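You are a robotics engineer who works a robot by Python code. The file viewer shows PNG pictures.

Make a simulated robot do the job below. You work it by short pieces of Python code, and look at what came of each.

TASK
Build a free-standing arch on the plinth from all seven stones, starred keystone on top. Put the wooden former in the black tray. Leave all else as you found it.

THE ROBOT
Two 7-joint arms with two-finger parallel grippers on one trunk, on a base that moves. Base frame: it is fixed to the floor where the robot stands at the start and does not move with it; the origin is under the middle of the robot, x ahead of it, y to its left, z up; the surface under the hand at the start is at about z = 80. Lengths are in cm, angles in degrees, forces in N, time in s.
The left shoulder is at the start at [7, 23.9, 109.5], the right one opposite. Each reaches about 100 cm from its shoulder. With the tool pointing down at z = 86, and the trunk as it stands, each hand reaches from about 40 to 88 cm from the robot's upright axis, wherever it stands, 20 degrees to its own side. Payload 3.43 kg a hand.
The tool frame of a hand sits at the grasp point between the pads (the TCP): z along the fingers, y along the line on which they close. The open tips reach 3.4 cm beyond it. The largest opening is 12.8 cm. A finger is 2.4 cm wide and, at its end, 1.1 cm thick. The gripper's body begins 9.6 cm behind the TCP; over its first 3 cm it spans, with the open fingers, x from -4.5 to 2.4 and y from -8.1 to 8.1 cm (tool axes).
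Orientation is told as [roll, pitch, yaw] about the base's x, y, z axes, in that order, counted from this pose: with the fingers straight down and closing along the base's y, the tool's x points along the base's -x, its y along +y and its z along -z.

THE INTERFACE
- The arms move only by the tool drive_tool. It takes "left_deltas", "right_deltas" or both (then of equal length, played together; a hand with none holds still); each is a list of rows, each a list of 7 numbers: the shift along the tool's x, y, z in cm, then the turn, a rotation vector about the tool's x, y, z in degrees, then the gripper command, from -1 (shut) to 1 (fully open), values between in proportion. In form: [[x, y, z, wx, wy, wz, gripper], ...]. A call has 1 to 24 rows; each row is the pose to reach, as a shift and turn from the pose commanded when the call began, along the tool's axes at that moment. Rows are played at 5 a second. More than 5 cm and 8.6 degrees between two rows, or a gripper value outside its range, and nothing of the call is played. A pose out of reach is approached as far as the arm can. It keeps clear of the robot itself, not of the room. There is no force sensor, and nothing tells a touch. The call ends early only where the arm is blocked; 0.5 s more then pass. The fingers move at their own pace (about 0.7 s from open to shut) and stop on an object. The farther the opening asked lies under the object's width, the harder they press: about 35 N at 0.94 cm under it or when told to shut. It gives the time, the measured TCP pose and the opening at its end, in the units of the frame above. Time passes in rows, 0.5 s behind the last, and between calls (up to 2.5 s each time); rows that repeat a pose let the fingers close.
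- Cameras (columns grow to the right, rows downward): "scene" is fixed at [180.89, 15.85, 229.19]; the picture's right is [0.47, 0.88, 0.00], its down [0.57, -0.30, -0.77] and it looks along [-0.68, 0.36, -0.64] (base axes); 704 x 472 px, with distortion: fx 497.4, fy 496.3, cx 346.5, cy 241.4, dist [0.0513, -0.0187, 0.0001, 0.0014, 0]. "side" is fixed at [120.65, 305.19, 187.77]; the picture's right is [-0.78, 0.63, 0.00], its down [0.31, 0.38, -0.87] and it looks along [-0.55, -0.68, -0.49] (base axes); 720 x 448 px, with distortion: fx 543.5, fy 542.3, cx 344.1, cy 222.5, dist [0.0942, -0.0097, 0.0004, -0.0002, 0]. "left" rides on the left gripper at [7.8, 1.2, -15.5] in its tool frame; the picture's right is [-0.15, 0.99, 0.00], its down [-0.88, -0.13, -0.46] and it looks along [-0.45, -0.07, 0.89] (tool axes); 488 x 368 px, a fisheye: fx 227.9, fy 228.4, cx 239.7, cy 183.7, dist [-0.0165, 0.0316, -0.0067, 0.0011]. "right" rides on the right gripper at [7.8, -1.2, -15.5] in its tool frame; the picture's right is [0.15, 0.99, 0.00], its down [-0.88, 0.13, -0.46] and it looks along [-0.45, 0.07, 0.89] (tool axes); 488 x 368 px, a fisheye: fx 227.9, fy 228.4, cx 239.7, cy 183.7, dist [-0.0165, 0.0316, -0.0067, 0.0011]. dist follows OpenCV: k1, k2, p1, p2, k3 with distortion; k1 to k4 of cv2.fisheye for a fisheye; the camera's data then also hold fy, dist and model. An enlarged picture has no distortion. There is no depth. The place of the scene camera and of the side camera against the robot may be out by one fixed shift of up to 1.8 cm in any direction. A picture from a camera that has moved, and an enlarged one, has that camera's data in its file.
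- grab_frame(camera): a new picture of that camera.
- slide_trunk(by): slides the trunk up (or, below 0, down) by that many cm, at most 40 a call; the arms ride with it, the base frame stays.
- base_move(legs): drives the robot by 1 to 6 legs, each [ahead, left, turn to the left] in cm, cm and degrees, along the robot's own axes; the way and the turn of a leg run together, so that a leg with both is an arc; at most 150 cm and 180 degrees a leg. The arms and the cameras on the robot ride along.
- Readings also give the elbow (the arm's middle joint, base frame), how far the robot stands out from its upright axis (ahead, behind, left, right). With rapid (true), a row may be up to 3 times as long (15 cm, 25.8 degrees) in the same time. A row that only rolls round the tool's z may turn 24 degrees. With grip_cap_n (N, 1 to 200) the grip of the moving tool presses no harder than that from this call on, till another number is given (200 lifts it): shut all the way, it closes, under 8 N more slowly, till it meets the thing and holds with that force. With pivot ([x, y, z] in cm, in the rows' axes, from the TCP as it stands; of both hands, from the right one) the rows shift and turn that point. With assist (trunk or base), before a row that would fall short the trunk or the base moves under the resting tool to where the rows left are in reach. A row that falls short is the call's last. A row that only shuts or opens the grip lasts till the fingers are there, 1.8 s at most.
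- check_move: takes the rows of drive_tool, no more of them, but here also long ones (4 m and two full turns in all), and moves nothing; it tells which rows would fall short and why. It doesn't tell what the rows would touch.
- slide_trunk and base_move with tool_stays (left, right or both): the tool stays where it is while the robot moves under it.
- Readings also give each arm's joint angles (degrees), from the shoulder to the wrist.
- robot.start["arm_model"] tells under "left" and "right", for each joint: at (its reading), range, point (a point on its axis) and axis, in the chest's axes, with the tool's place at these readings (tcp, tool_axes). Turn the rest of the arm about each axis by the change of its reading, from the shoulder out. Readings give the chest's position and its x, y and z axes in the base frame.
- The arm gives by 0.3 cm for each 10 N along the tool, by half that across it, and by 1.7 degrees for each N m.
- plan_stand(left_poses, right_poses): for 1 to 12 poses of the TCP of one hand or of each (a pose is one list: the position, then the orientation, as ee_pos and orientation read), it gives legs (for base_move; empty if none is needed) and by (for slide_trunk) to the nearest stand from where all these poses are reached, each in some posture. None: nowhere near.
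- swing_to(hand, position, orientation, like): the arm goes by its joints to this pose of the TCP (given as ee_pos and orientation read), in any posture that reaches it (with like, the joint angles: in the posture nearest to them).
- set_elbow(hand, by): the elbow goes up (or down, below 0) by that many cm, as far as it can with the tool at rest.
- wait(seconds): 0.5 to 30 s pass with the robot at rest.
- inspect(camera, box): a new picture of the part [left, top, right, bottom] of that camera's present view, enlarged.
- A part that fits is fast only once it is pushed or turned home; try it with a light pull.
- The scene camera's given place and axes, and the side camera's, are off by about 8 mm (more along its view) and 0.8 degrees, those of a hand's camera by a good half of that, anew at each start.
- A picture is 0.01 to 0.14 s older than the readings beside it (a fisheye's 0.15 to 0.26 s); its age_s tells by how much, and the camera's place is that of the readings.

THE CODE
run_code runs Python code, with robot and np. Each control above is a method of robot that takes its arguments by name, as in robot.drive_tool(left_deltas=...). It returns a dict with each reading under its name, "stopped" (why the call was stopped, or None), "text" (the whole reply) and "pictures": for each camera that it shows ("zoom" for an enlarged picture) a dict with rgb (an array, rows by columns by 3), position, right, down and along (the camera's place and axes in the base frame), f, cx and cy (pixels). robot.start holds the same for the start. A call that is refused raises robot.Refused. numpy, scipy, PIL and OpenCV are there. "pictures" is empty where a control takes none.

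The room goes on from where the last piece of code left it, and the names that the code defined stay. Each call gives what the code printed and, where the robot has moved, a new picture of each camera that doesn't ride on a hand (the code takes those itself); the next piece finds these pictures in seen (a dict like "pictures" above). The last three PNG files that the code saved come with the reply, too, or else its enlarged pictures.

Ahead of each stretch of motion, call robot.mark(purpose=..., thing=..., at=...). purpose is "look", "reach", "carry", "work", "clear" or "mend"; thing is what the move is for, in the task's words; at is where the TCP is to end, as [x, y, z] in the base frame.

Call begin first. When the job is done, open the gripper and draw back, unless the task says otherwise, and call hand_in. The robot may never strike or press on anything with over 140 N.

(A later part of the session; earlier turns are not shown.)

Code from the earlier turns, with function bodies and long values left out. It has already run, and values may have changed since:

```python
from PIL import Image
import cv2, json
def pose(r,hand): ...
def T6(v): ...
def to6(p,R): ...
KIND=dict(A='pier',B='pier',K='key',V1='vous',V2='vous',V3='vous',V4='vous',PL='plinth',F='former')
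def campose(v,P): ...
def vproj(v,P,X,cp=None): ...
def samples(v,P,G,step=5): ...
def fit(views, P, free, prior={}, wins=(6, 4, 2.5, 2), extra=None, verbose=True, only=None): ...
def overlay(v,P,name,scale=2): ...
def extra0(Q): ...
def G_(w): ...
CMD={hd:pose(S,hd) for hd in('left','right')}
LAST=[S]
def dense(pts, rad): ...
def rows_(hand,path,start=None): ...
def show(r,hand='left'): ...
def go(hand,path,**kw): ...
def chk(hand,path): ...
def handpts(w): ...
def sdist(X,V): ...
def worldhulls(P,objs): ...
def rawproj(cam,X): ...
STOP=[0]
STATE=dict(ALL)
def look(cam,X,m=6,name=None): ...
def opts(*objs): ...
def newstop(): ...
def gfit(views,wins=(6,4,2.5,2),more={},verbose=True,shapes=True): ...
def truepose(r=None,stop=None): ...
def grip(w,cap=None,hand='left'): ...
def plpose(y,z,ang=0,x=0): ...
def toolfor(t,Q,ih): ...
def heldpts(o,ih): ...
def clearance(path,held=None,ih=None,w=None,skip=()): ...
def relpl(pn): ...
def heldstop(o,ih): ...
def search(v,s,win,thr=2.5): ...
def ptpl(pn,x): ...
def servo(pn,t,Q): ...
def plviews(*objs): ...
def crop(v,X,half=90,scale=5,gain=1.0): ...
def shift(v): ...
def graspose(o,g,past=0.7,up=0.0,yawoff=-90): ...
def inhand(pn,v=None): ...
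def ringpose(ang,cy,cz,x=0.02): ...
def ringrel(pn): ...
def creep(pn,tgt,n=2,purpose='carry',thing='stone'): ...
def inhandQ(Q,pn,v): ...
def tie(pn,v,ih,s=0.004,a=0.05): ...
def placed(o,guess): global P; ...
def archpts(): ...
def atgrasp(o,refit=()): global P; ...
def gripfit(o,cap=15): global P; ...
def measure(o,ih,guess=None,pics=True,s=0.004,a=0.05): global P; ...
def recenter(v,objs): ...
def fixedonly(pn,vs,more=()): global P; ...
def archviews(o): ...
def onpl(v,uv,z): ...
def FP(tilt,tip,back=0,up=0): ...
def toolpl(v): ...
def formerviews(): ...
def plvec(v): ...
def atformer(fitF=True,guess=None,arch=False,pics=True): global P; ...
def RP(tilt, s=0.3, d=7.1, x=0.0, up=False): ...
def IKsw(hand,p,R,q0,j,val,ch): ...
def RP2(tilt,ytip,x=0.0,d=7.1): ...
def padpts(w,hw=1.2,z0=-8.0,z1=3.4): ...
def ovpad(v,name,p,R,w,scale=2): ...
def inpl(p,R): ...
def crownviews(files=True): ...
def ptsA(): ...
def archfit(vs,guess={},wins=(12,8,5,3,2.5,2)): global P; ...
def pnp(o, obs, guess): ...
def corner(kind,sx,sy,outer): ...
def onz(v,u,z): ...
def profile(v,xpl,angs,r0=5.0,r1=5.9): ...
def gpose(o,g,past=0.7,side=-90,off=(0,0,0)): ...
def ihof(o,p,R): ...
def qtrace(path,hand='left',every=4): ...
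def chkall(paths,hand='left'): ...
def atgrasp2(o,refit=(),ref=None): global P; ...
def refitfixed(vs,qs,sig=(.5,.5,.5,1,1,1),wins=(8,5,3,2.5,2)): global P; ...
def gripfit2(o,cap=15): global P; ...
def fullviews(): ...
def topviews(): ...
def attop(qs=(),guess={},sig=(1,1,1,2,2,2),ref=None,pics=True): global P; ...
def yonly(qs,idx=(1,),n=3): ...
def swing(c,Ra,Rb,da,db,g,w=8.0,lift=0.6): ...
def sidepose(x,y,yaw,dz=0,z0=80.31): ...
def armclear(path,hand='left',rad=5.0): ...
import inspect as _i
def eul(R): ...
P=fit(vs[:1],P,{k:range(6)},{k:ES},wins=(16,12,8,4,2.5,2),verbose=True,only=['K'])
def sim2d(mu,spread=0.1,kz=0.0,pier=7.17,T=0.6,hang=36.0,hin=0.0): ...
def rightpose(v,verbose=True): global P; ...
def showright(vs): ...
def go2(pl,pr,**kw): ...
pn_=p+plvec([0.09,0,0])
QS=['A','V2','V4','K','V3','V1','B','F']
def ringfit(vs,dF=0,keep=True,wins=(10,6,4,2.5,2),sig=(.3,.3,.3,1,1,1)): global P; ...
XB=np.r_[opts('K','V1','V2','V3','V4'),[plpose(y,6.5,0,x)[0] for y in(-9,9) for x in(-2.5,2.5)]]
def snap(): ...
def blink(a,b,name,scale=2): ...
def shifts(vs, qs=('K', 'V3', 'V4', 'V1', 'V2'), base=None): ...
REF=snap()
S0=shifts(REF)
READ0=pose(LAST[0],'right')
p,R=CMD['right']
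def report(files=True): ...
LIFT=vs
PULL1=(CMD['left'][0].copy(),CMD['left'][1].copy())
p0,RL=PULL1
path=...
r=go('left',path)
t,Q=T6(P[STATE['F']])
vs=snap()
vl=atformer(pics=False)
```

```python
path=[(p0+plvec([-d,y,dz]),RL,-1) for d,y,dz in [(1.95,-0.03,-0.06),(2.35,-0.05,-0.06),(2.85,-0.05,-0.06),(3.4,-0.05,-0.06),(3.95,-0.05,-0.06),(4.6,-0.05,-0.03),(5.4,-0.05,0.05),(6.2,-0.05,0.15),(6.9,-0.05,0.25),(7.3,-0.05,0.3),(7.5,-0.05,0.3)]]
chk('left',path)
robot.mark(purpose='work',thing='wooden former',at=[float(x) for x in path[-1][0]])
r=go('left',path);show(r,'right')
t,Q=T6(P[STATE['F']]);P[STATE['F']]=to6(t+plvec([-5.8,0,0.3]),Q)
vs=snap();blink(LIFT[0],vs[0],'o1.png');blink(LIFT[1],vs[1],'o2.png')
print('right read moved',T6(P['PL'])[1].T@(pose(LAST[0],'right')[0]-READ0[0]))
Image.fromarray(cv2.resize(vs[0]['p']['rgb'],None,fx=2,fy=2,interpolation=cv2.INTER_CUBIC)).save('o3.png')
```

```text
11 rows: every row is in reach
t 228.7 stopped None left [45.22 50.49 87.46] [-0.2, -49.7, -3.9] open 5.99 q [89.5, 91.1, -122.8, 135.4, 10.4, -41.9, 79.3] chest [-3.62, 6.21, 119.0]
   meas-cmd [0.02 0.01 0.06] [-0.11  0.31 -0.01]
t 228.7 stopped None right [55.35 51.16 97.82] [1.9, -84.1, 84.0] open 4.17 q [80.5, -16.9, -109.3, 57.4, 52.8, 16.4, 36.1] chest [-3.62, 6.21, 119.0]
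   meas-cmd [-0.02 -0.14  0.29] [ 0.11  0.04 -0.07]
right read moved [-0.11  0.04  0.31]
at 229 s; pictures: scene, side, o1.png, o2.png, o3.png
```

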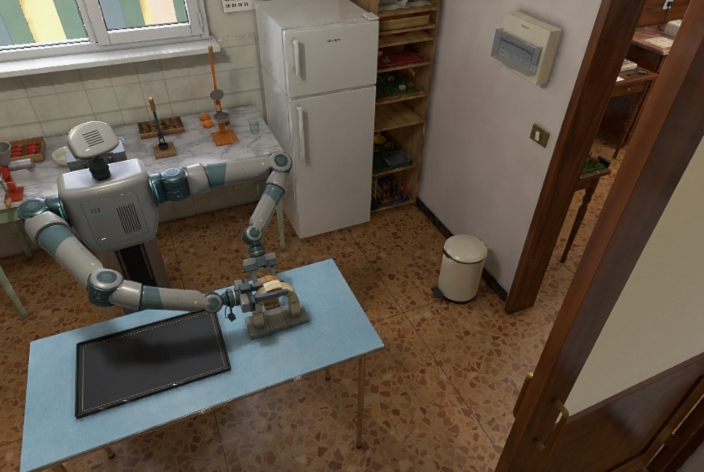

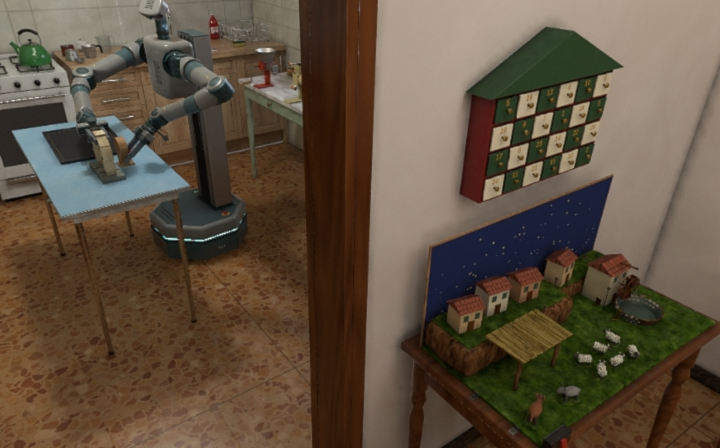

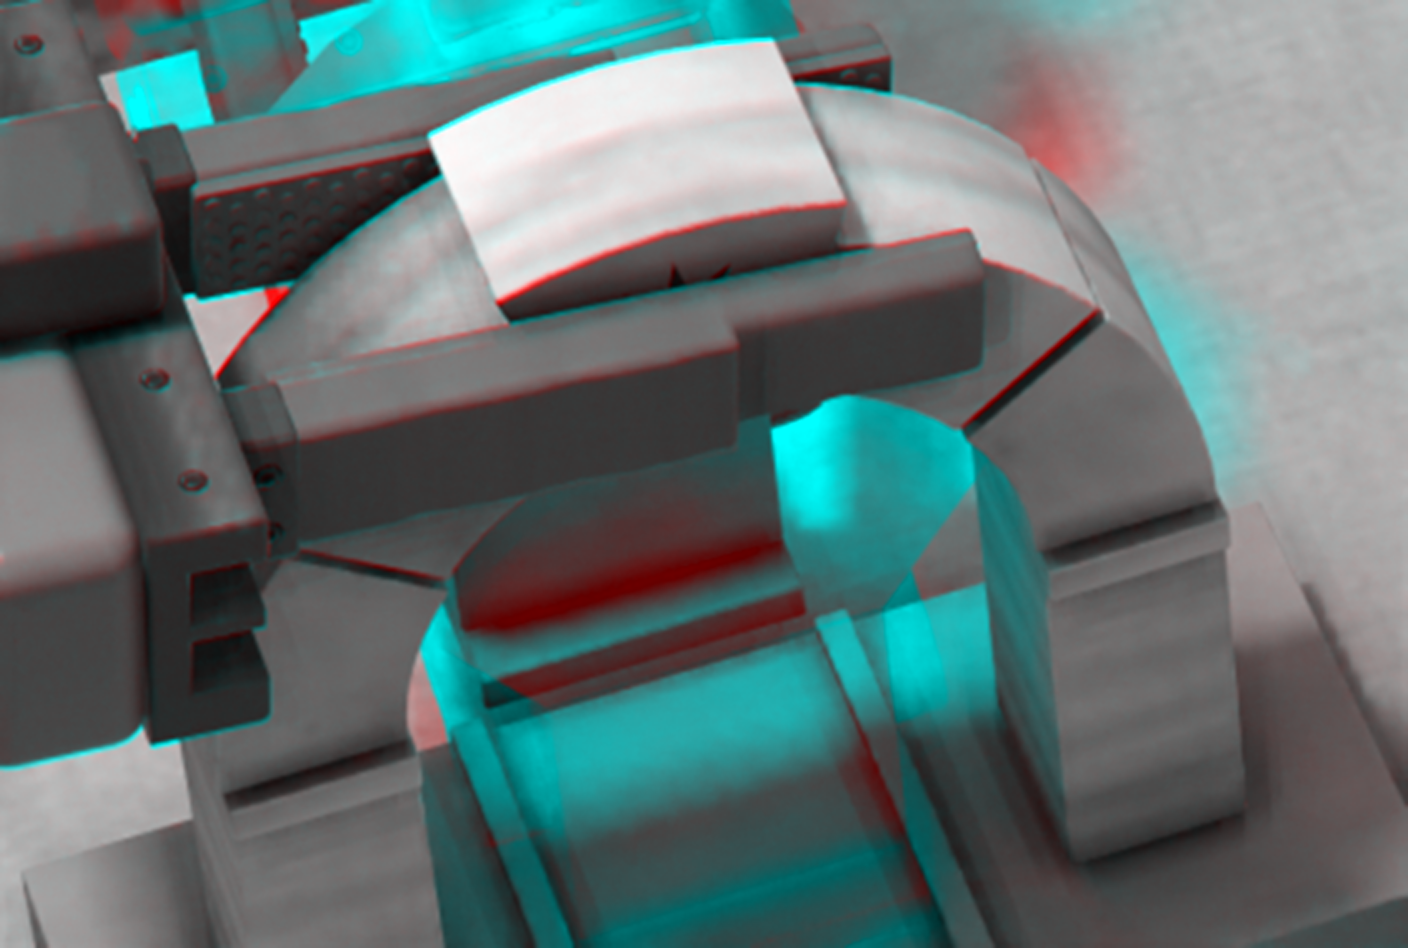

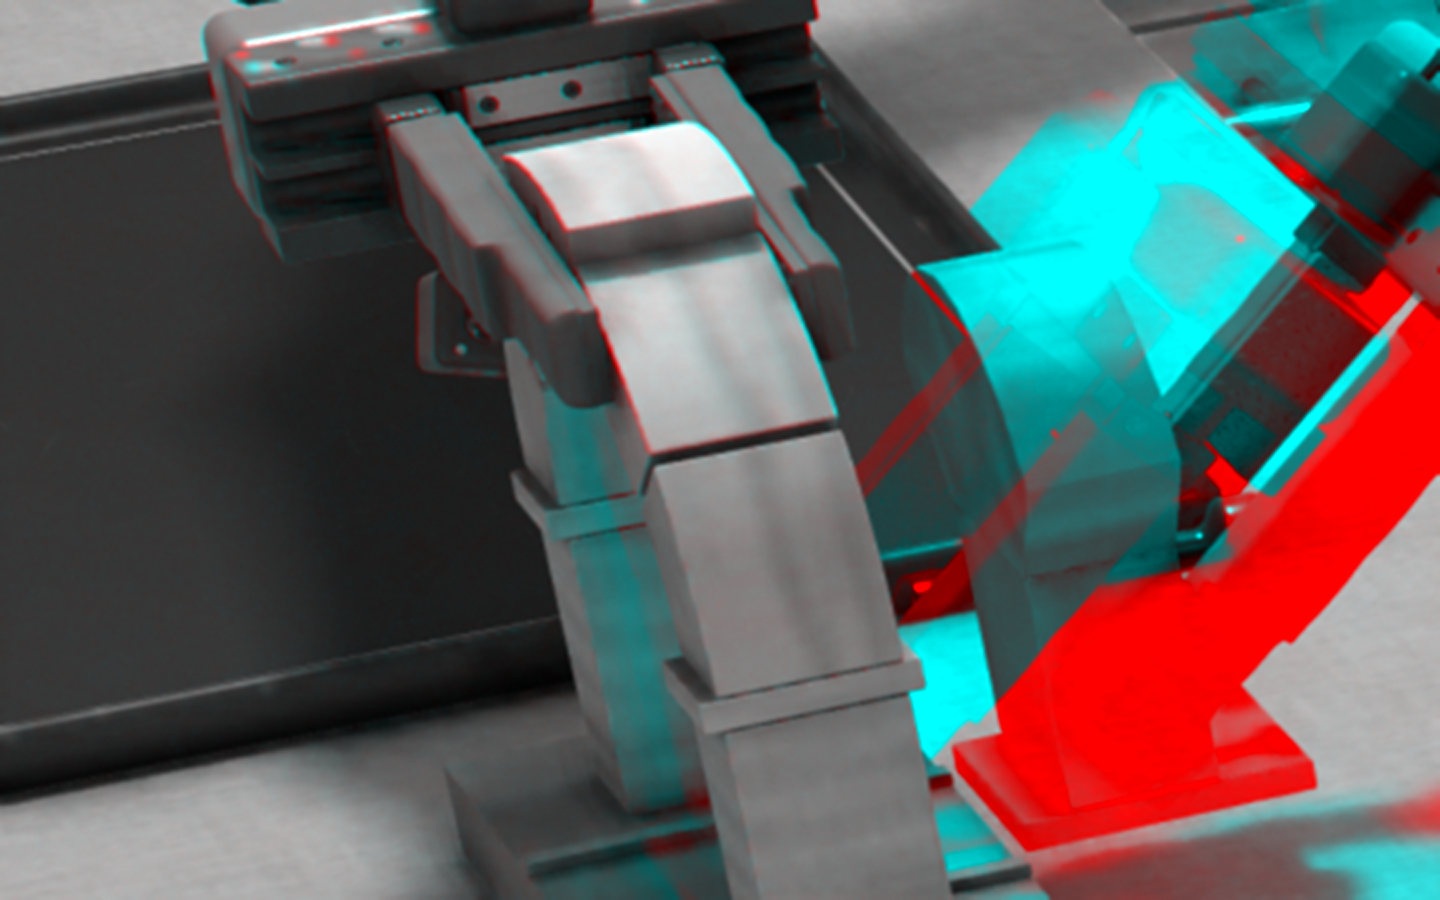

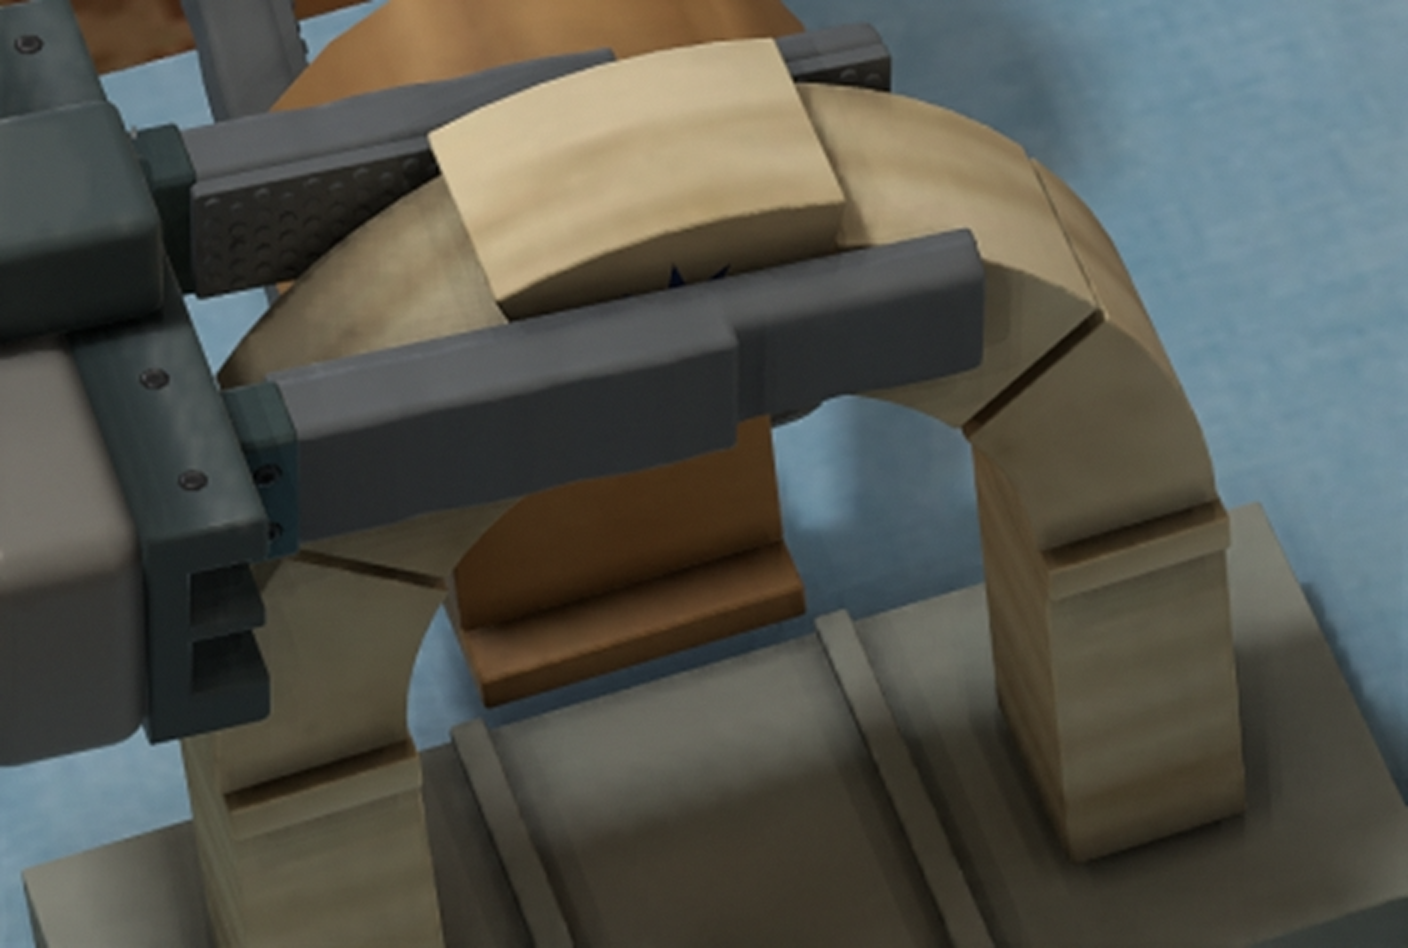

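```python
from scipy.optimize import minimize
from scipy.ndimage import map_coordinates
def objshift(va,vb,X):
    # 2-D shift of the picture inside the outline of points X (plus a thin rim), on gradient magnitudes
    uv=vproj(va,P,X,campose(va,P));m=np.zeros(va['p']['rgb'].shape[:2],np.uint8);cv2.fillConvexPoly(m,cv2.convexHull(np.round(uv).astype(np.int32)),1);m=cv2.dilate(m,np.ones((7,7),np.uint8))
    def gm(v):
        g=cv2.GaussianBlur(cv2.cvtColor(v['p']['rgb'],cv2.COLOR_RGB2GRAY).astype(np.float32),(0,0),1.2);return np.hypot(cv2.Sobel(g,cv2.CV_32F,1,0),cv2.Sobel(g,cv2.CV_32F,0,1))
    A,B=gm(va),gm(vb);yy,xx=np.nonzero(m);a=A[yy,xx];a=a-a.mean()
    def f(d):
        b=map_coordinates(B,[yy+d[1],xx+d[0]],order=1,mode='nearest');b=b-b.mean();return -(a@b)/np.sqrt((a@a)*(b@b))
    best=min(((f((i,j)),i,j) for i in range(-10,11,2) for j in range(-10,11,2)));s=minimize(f,best[1:],method='Nelder-Mead',options=dict(xatol=0.01,fatol=1e-6,initial_simplex=np.array(best[1:])+np.array([[0,0],[1,0],[0,1.]])))
    return s.x,-s.fun
def shift3(ref,vs,X):
    J=[];d=[];c=X.mean(0);q=[]
    for va,vb in zip(ref,vs):
        s,cc=objshift(va,vb,X);cp=campose(va,P);u0=vproj(va,P,c[None],cp)[0];J.append(np.array([(vproj(va,P,(c+plvec(e)*0.1)[None],cp)[0]-u0)/0.1 for e in np.eye(3)]).T);d.append(s);q.append(round(cc,2))
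    J=np.vstack(J);d=np.concatenate(d);x=np.linalg.lstsq(J,d,rcond=None)[0];return x,np.round(J@x-d,1),q
XK=opts('K');XK=XK[XK[:,2]>98.4]
print('lift',shift3(REF,LIFT,XK));print('now',shift3(REF,vs,XK))
for q in('V1','V2'):
    X=opts(q);print(q,shift3(REF,vs,X[X[:,2]<92.5]))
print(inpl(*READ0)[1],inpl(*pose(LAST[0],'right'))[1])
```

```text
lift (array([ 0.03, -0.06,  0.25]), array([ 0.,  0.,  0., -0.]), [np.float64(1.0), np.float64(1.0)])
now (array([-0.03, -0.07,  0.27]), array([ 0.,  0.,  0., -0.]), [np.float64(0.99), np.float64(1.0)])
V1 (array([0.  , 0.02, 0.01]), array([ 0.,  0.,  0., -0.]), [np.float64(0.5), np.float64(0.96)])
V2 (array([-0.04, -0.05,  0.23]), array([ 0.1,  0.3,  0.3, -0.4]), [np.float64(0.78), np.float64(0.65)])
[[-0.   -1.    0.  ]
 [-0.1   0.    0.99]
 [-0.99  0.   -0.1 ]] [[-0.   -1.    0.  ]
 [-0.1   0.    0.99]
 [-0.99  0.   -0.1 ]]
at 229 s; pictures: none, as the robot has not moved
```

```python
p,R=CMD['right'];d=plvec([0.03,0.06,-0.25])
robot.mark(purpose='carry',thing='three top stones of the arch',at=[float(x) for x in p+d])
r=go('right',[(p+d*[1,1,0.45],R,-1.0),(p+d*[1,1,0.8],R,-1.0),(p+d,R,-1.0)])
def check():
    vs=snap();print('crown',shift3(REF,vs,XK)[0]);X=opts('V1');print('V1',shift3(REF,vs,X[X[:,2]<92.5])[0])
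    print('right read moved',T6(P['PL'])[1].T@(pose(LAST[0],'right')[0]-READ0[0]))
    blink(REF[0],vs[0],'o1.png');blink(REF[1],vs[1],'o2.png');Image.fromarray(cv2.resize(vs[0]['p']['rgb'],None,fx=2,fy=2,interpolation=cv2.INTER_CUBIC)).save('o3.png');return vs
vs=check()
```

```text
t 229.8 stopped None right [55.5  51.2  97.62] [1.9, -84.1, 84.0] open 4.17 q [80.4, -17.0, -109.6, 57.0, 52.7, 16.7, 36.3] chest [-3.61, 6.22, 119.0]
   meas-cmd [ 0.09 -0.16  0.34] [ 0.11  0.04 -0.07]
crown [ 0.04 -0.04  0.07]
V1 [-0.01 -0.    0.01]
right read moved [0.03 0.09 0.11]
at 230 s; pictures: scene, side, o1.png, o2.png, o3.png
```

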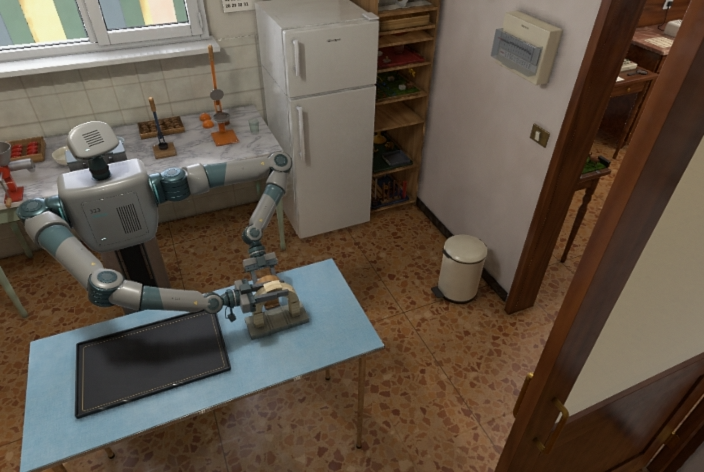

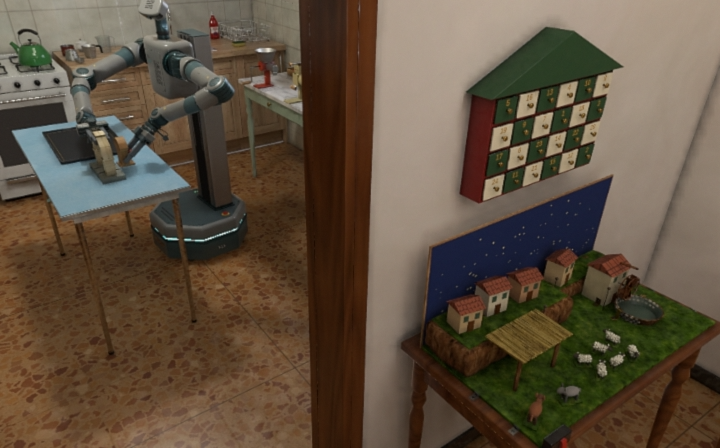

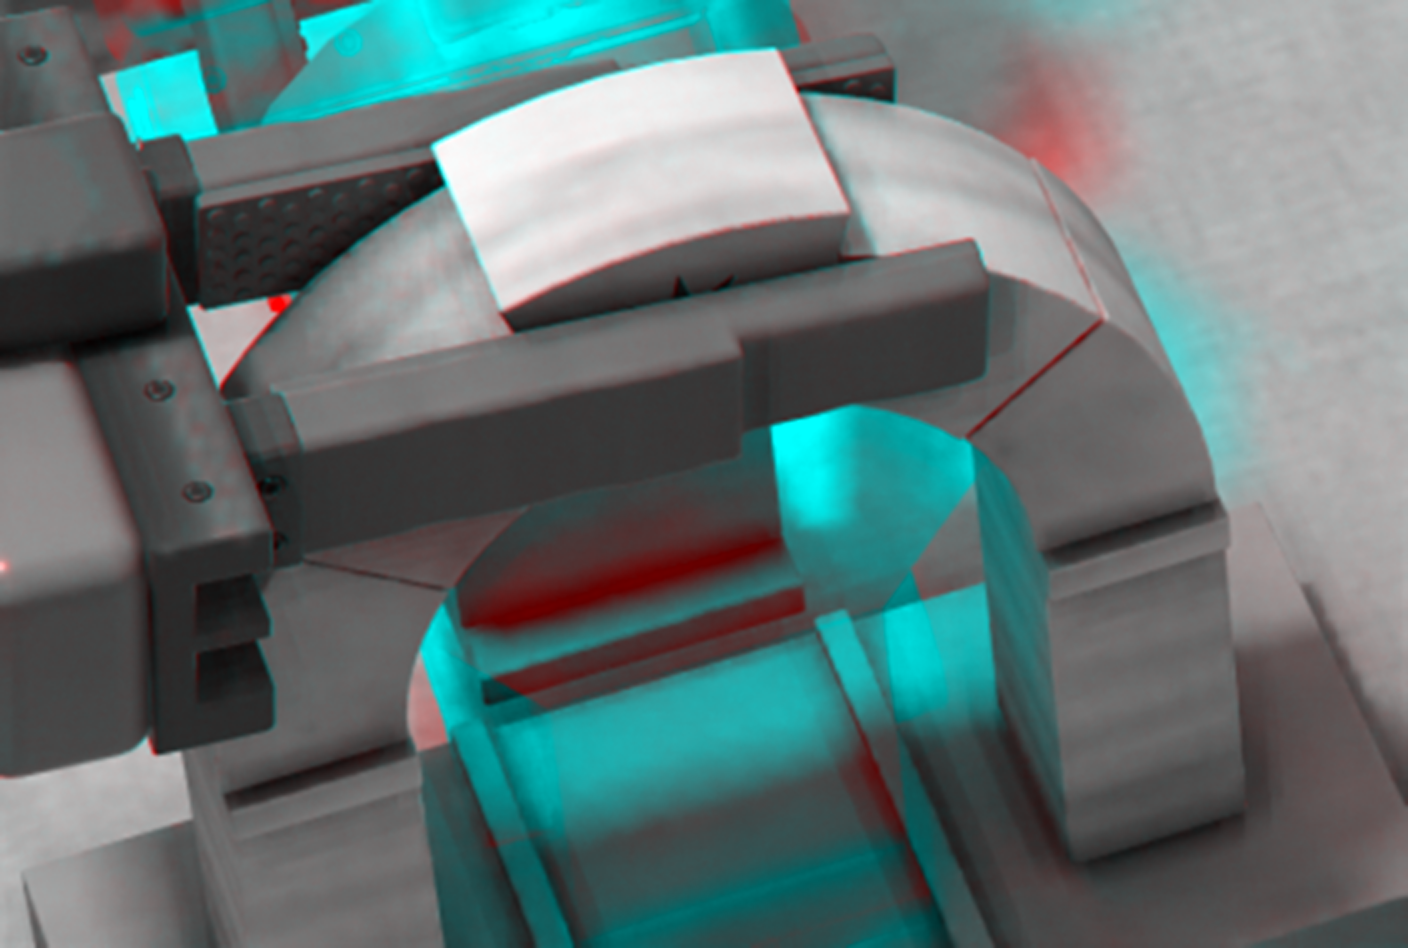

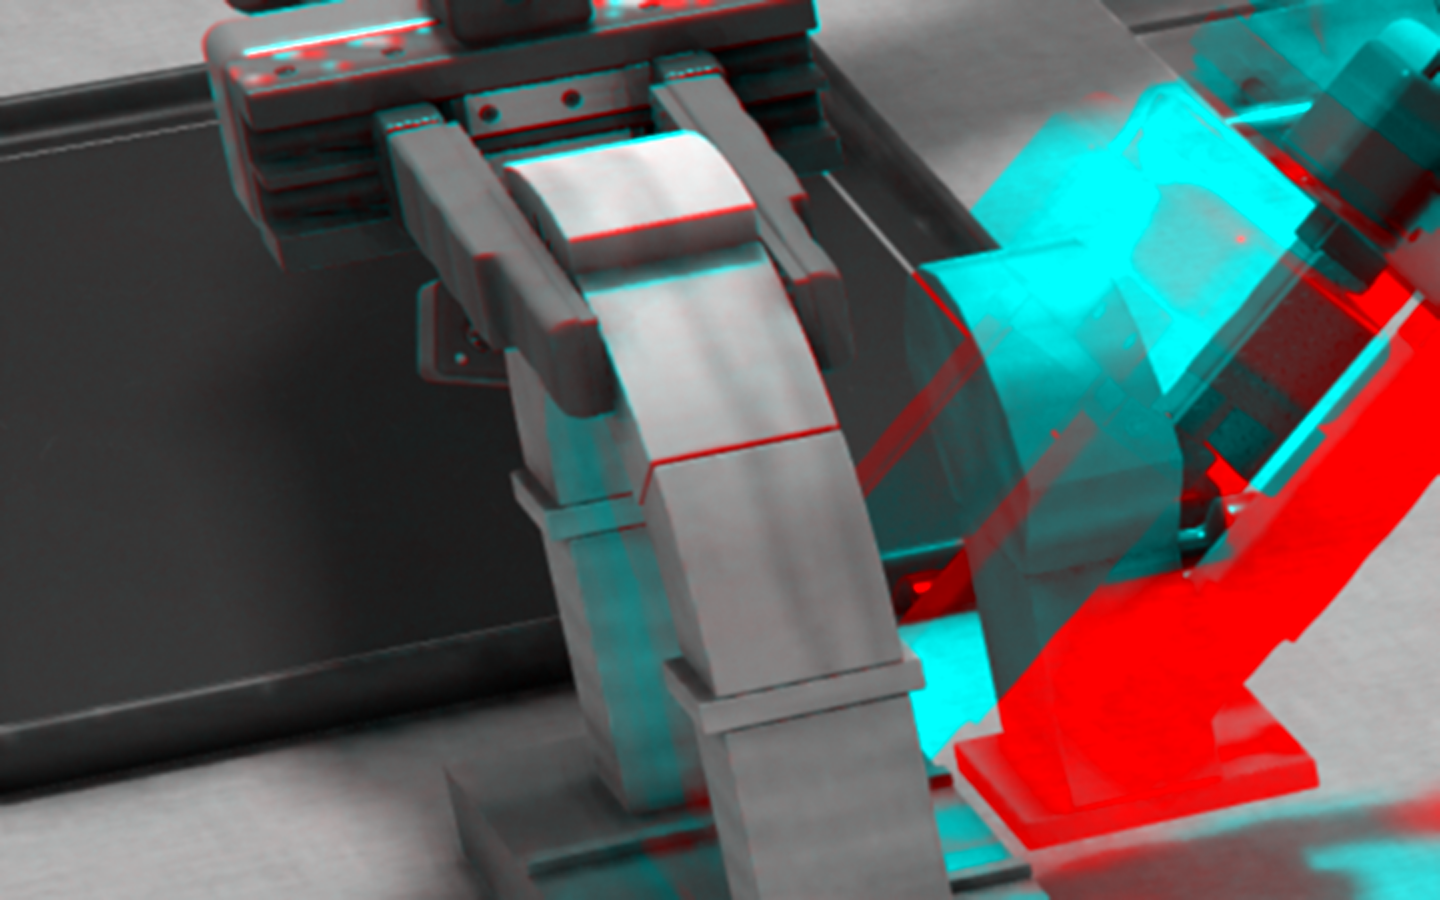

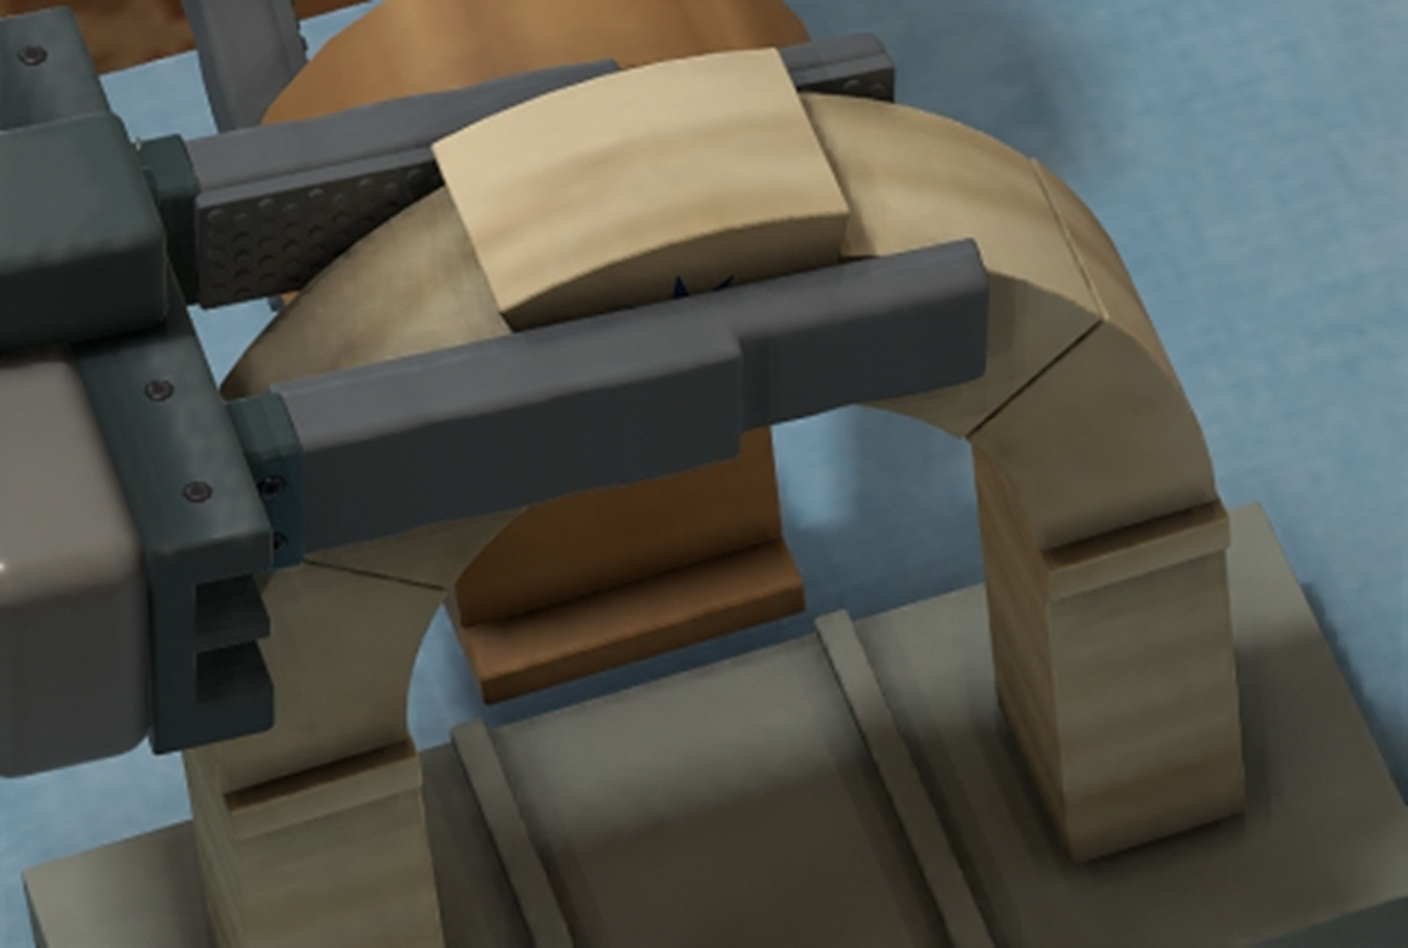

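```python
p,R=CMD['right'];d=plvec([-0.01,0.04,-0.08])
r=go('right',[(p+d,R,-1.0),(p+d,R,-1.0)])
vs=check()
```

```text
t 230.4 stopped None right [55.38 51.19 97.48] [1.2, -84.3, 84.6] open 4.17 q [80.7, -17.3, -110.6, 56.7, 54.8, 17.4, 35.0] chest [-3.62, 6.22, 119.01]
   meas-cmd [-0.02 -0.21  0.28] [ 0.3  -0.05 -0.16]
crown [ 0.01  0.   -0.01]
V1 [ 0.    0.01 -0.  ]
right read moved [-0.09  0.07 -0.03]
at 230 s; pictures: scene, side, o1.png, o2.png, o3.png
```

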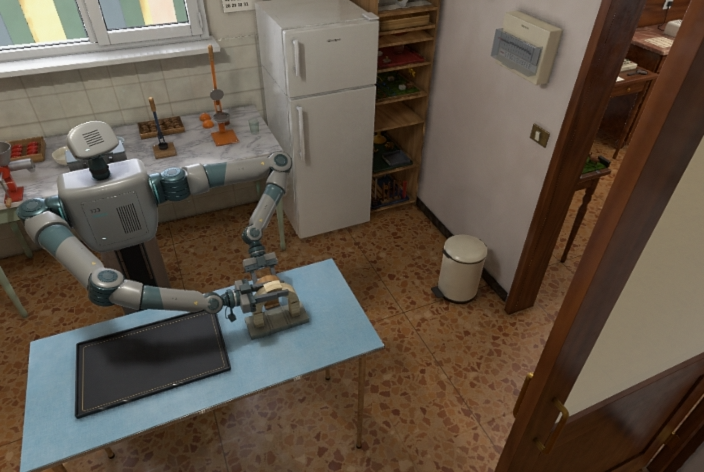

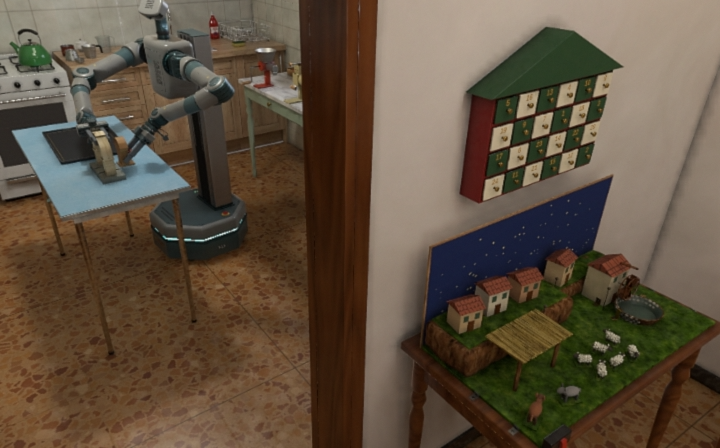

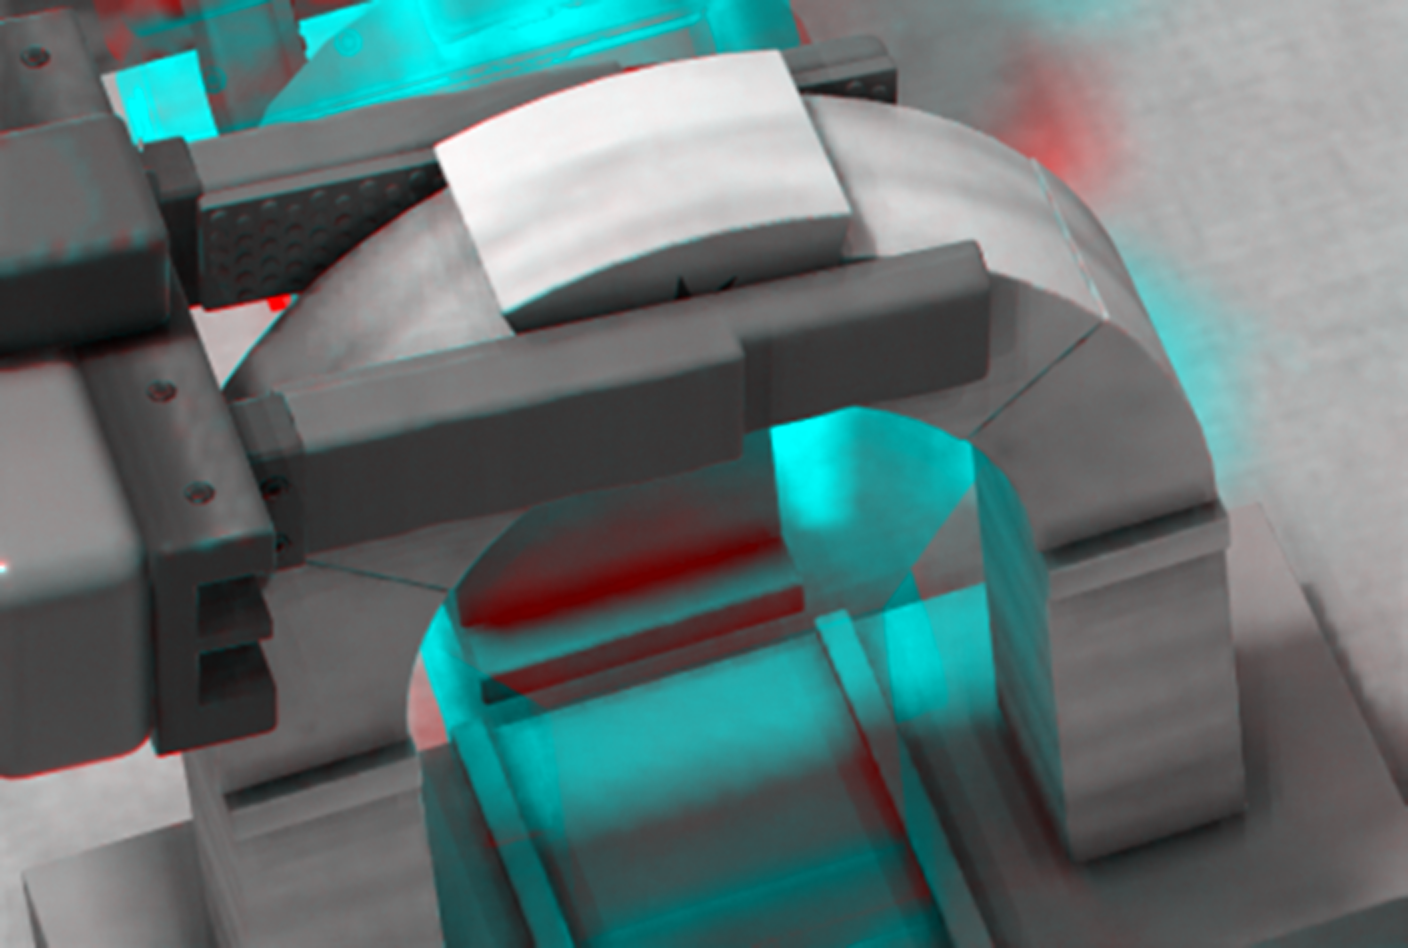

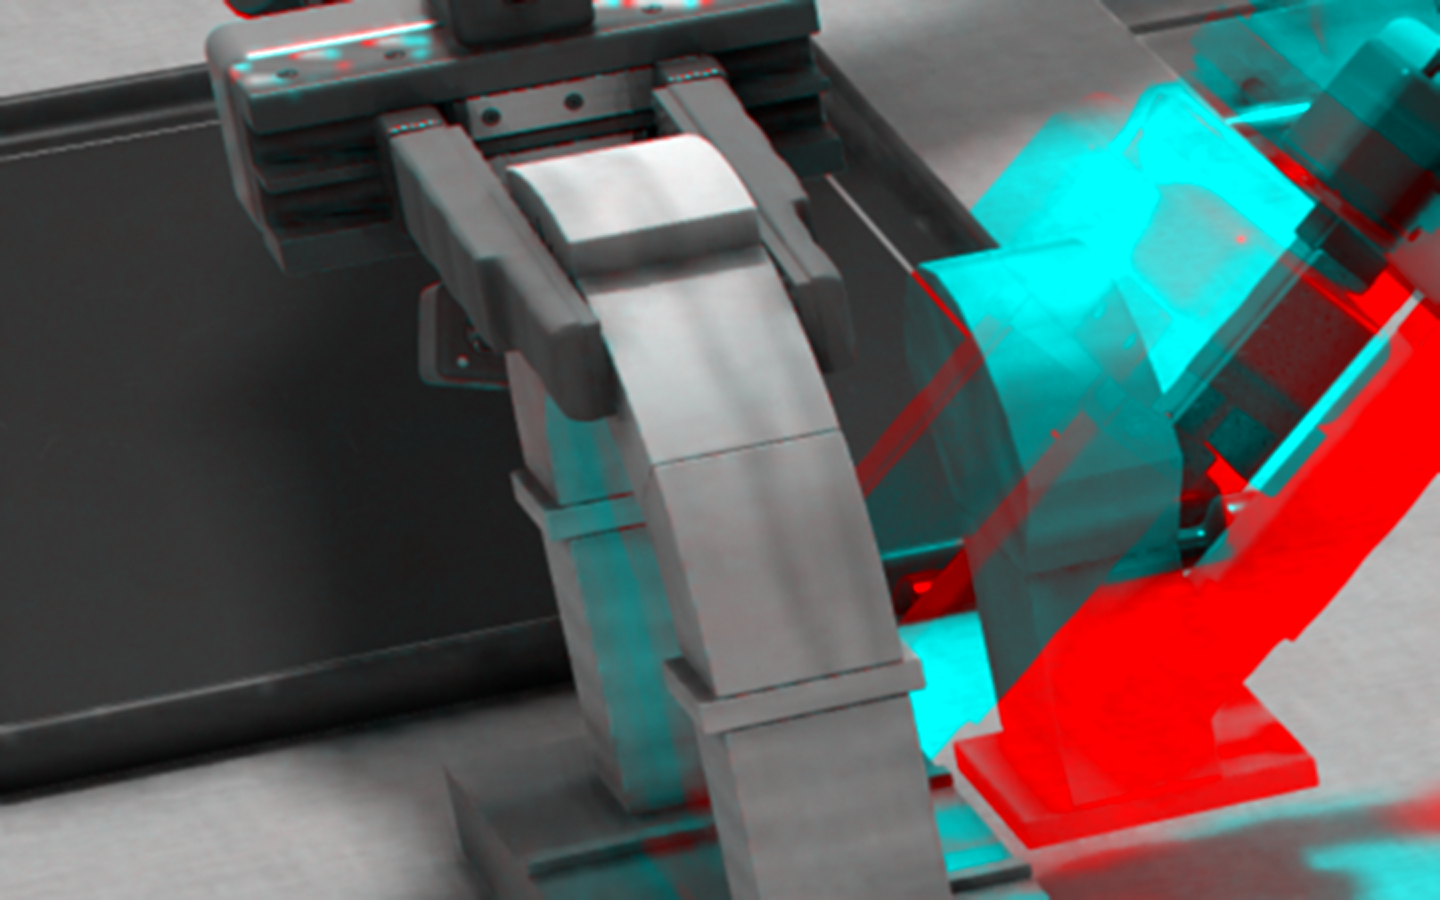

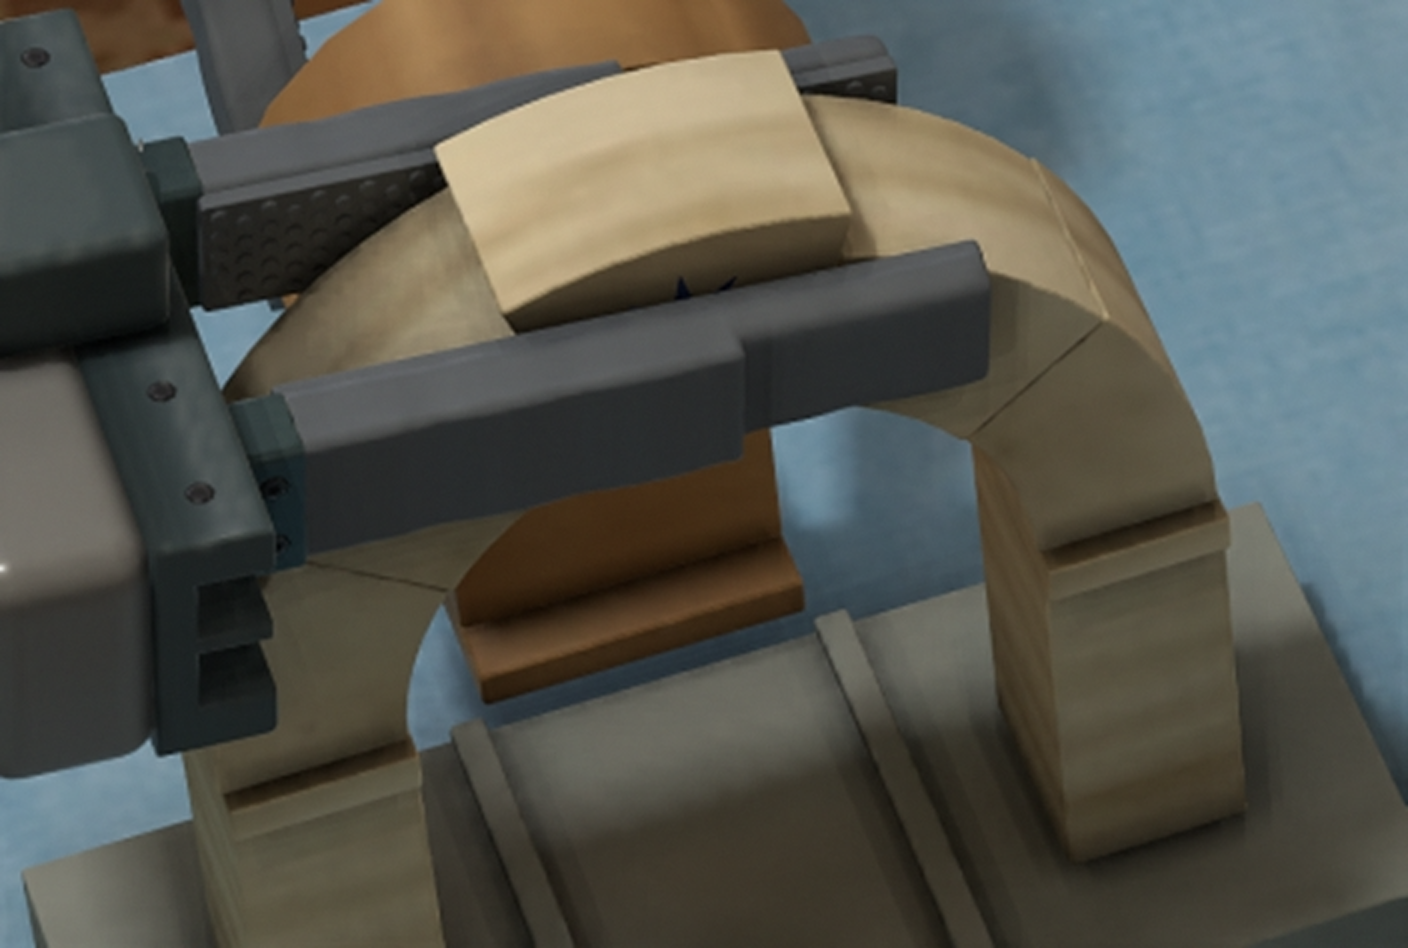

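```python
p,R=CMD['right'];SEAT=vs
robot.mark(purpose='clear',thing='three top stones of the arch',at=[float(x) for x in p])
r=go('right',[(p,R,-1.0)]*2,grip_cap_n=1)
vs=check()
```

```text
t 230.9 stopped None right [55.38 51.2  97.48] [0.7, -84.0, 85.1] open 4.2 q [80.8, -17.4, -110.7, 56.7, 54.8, 17.4, 35.1] chest [-3.62, 6.21, 119.0]
   meas-cmd [-0.02 -0.2   0.28] [-0.01 -0.08 -0.16]
crown [ 0.01  0.   -0.02]
V1 [0.   0.02 0.  ]
right read moved [-0.09  0.08 -0.03]
at 231 s; pictures: scene, side, o1.png, o2.png, o3.png
```

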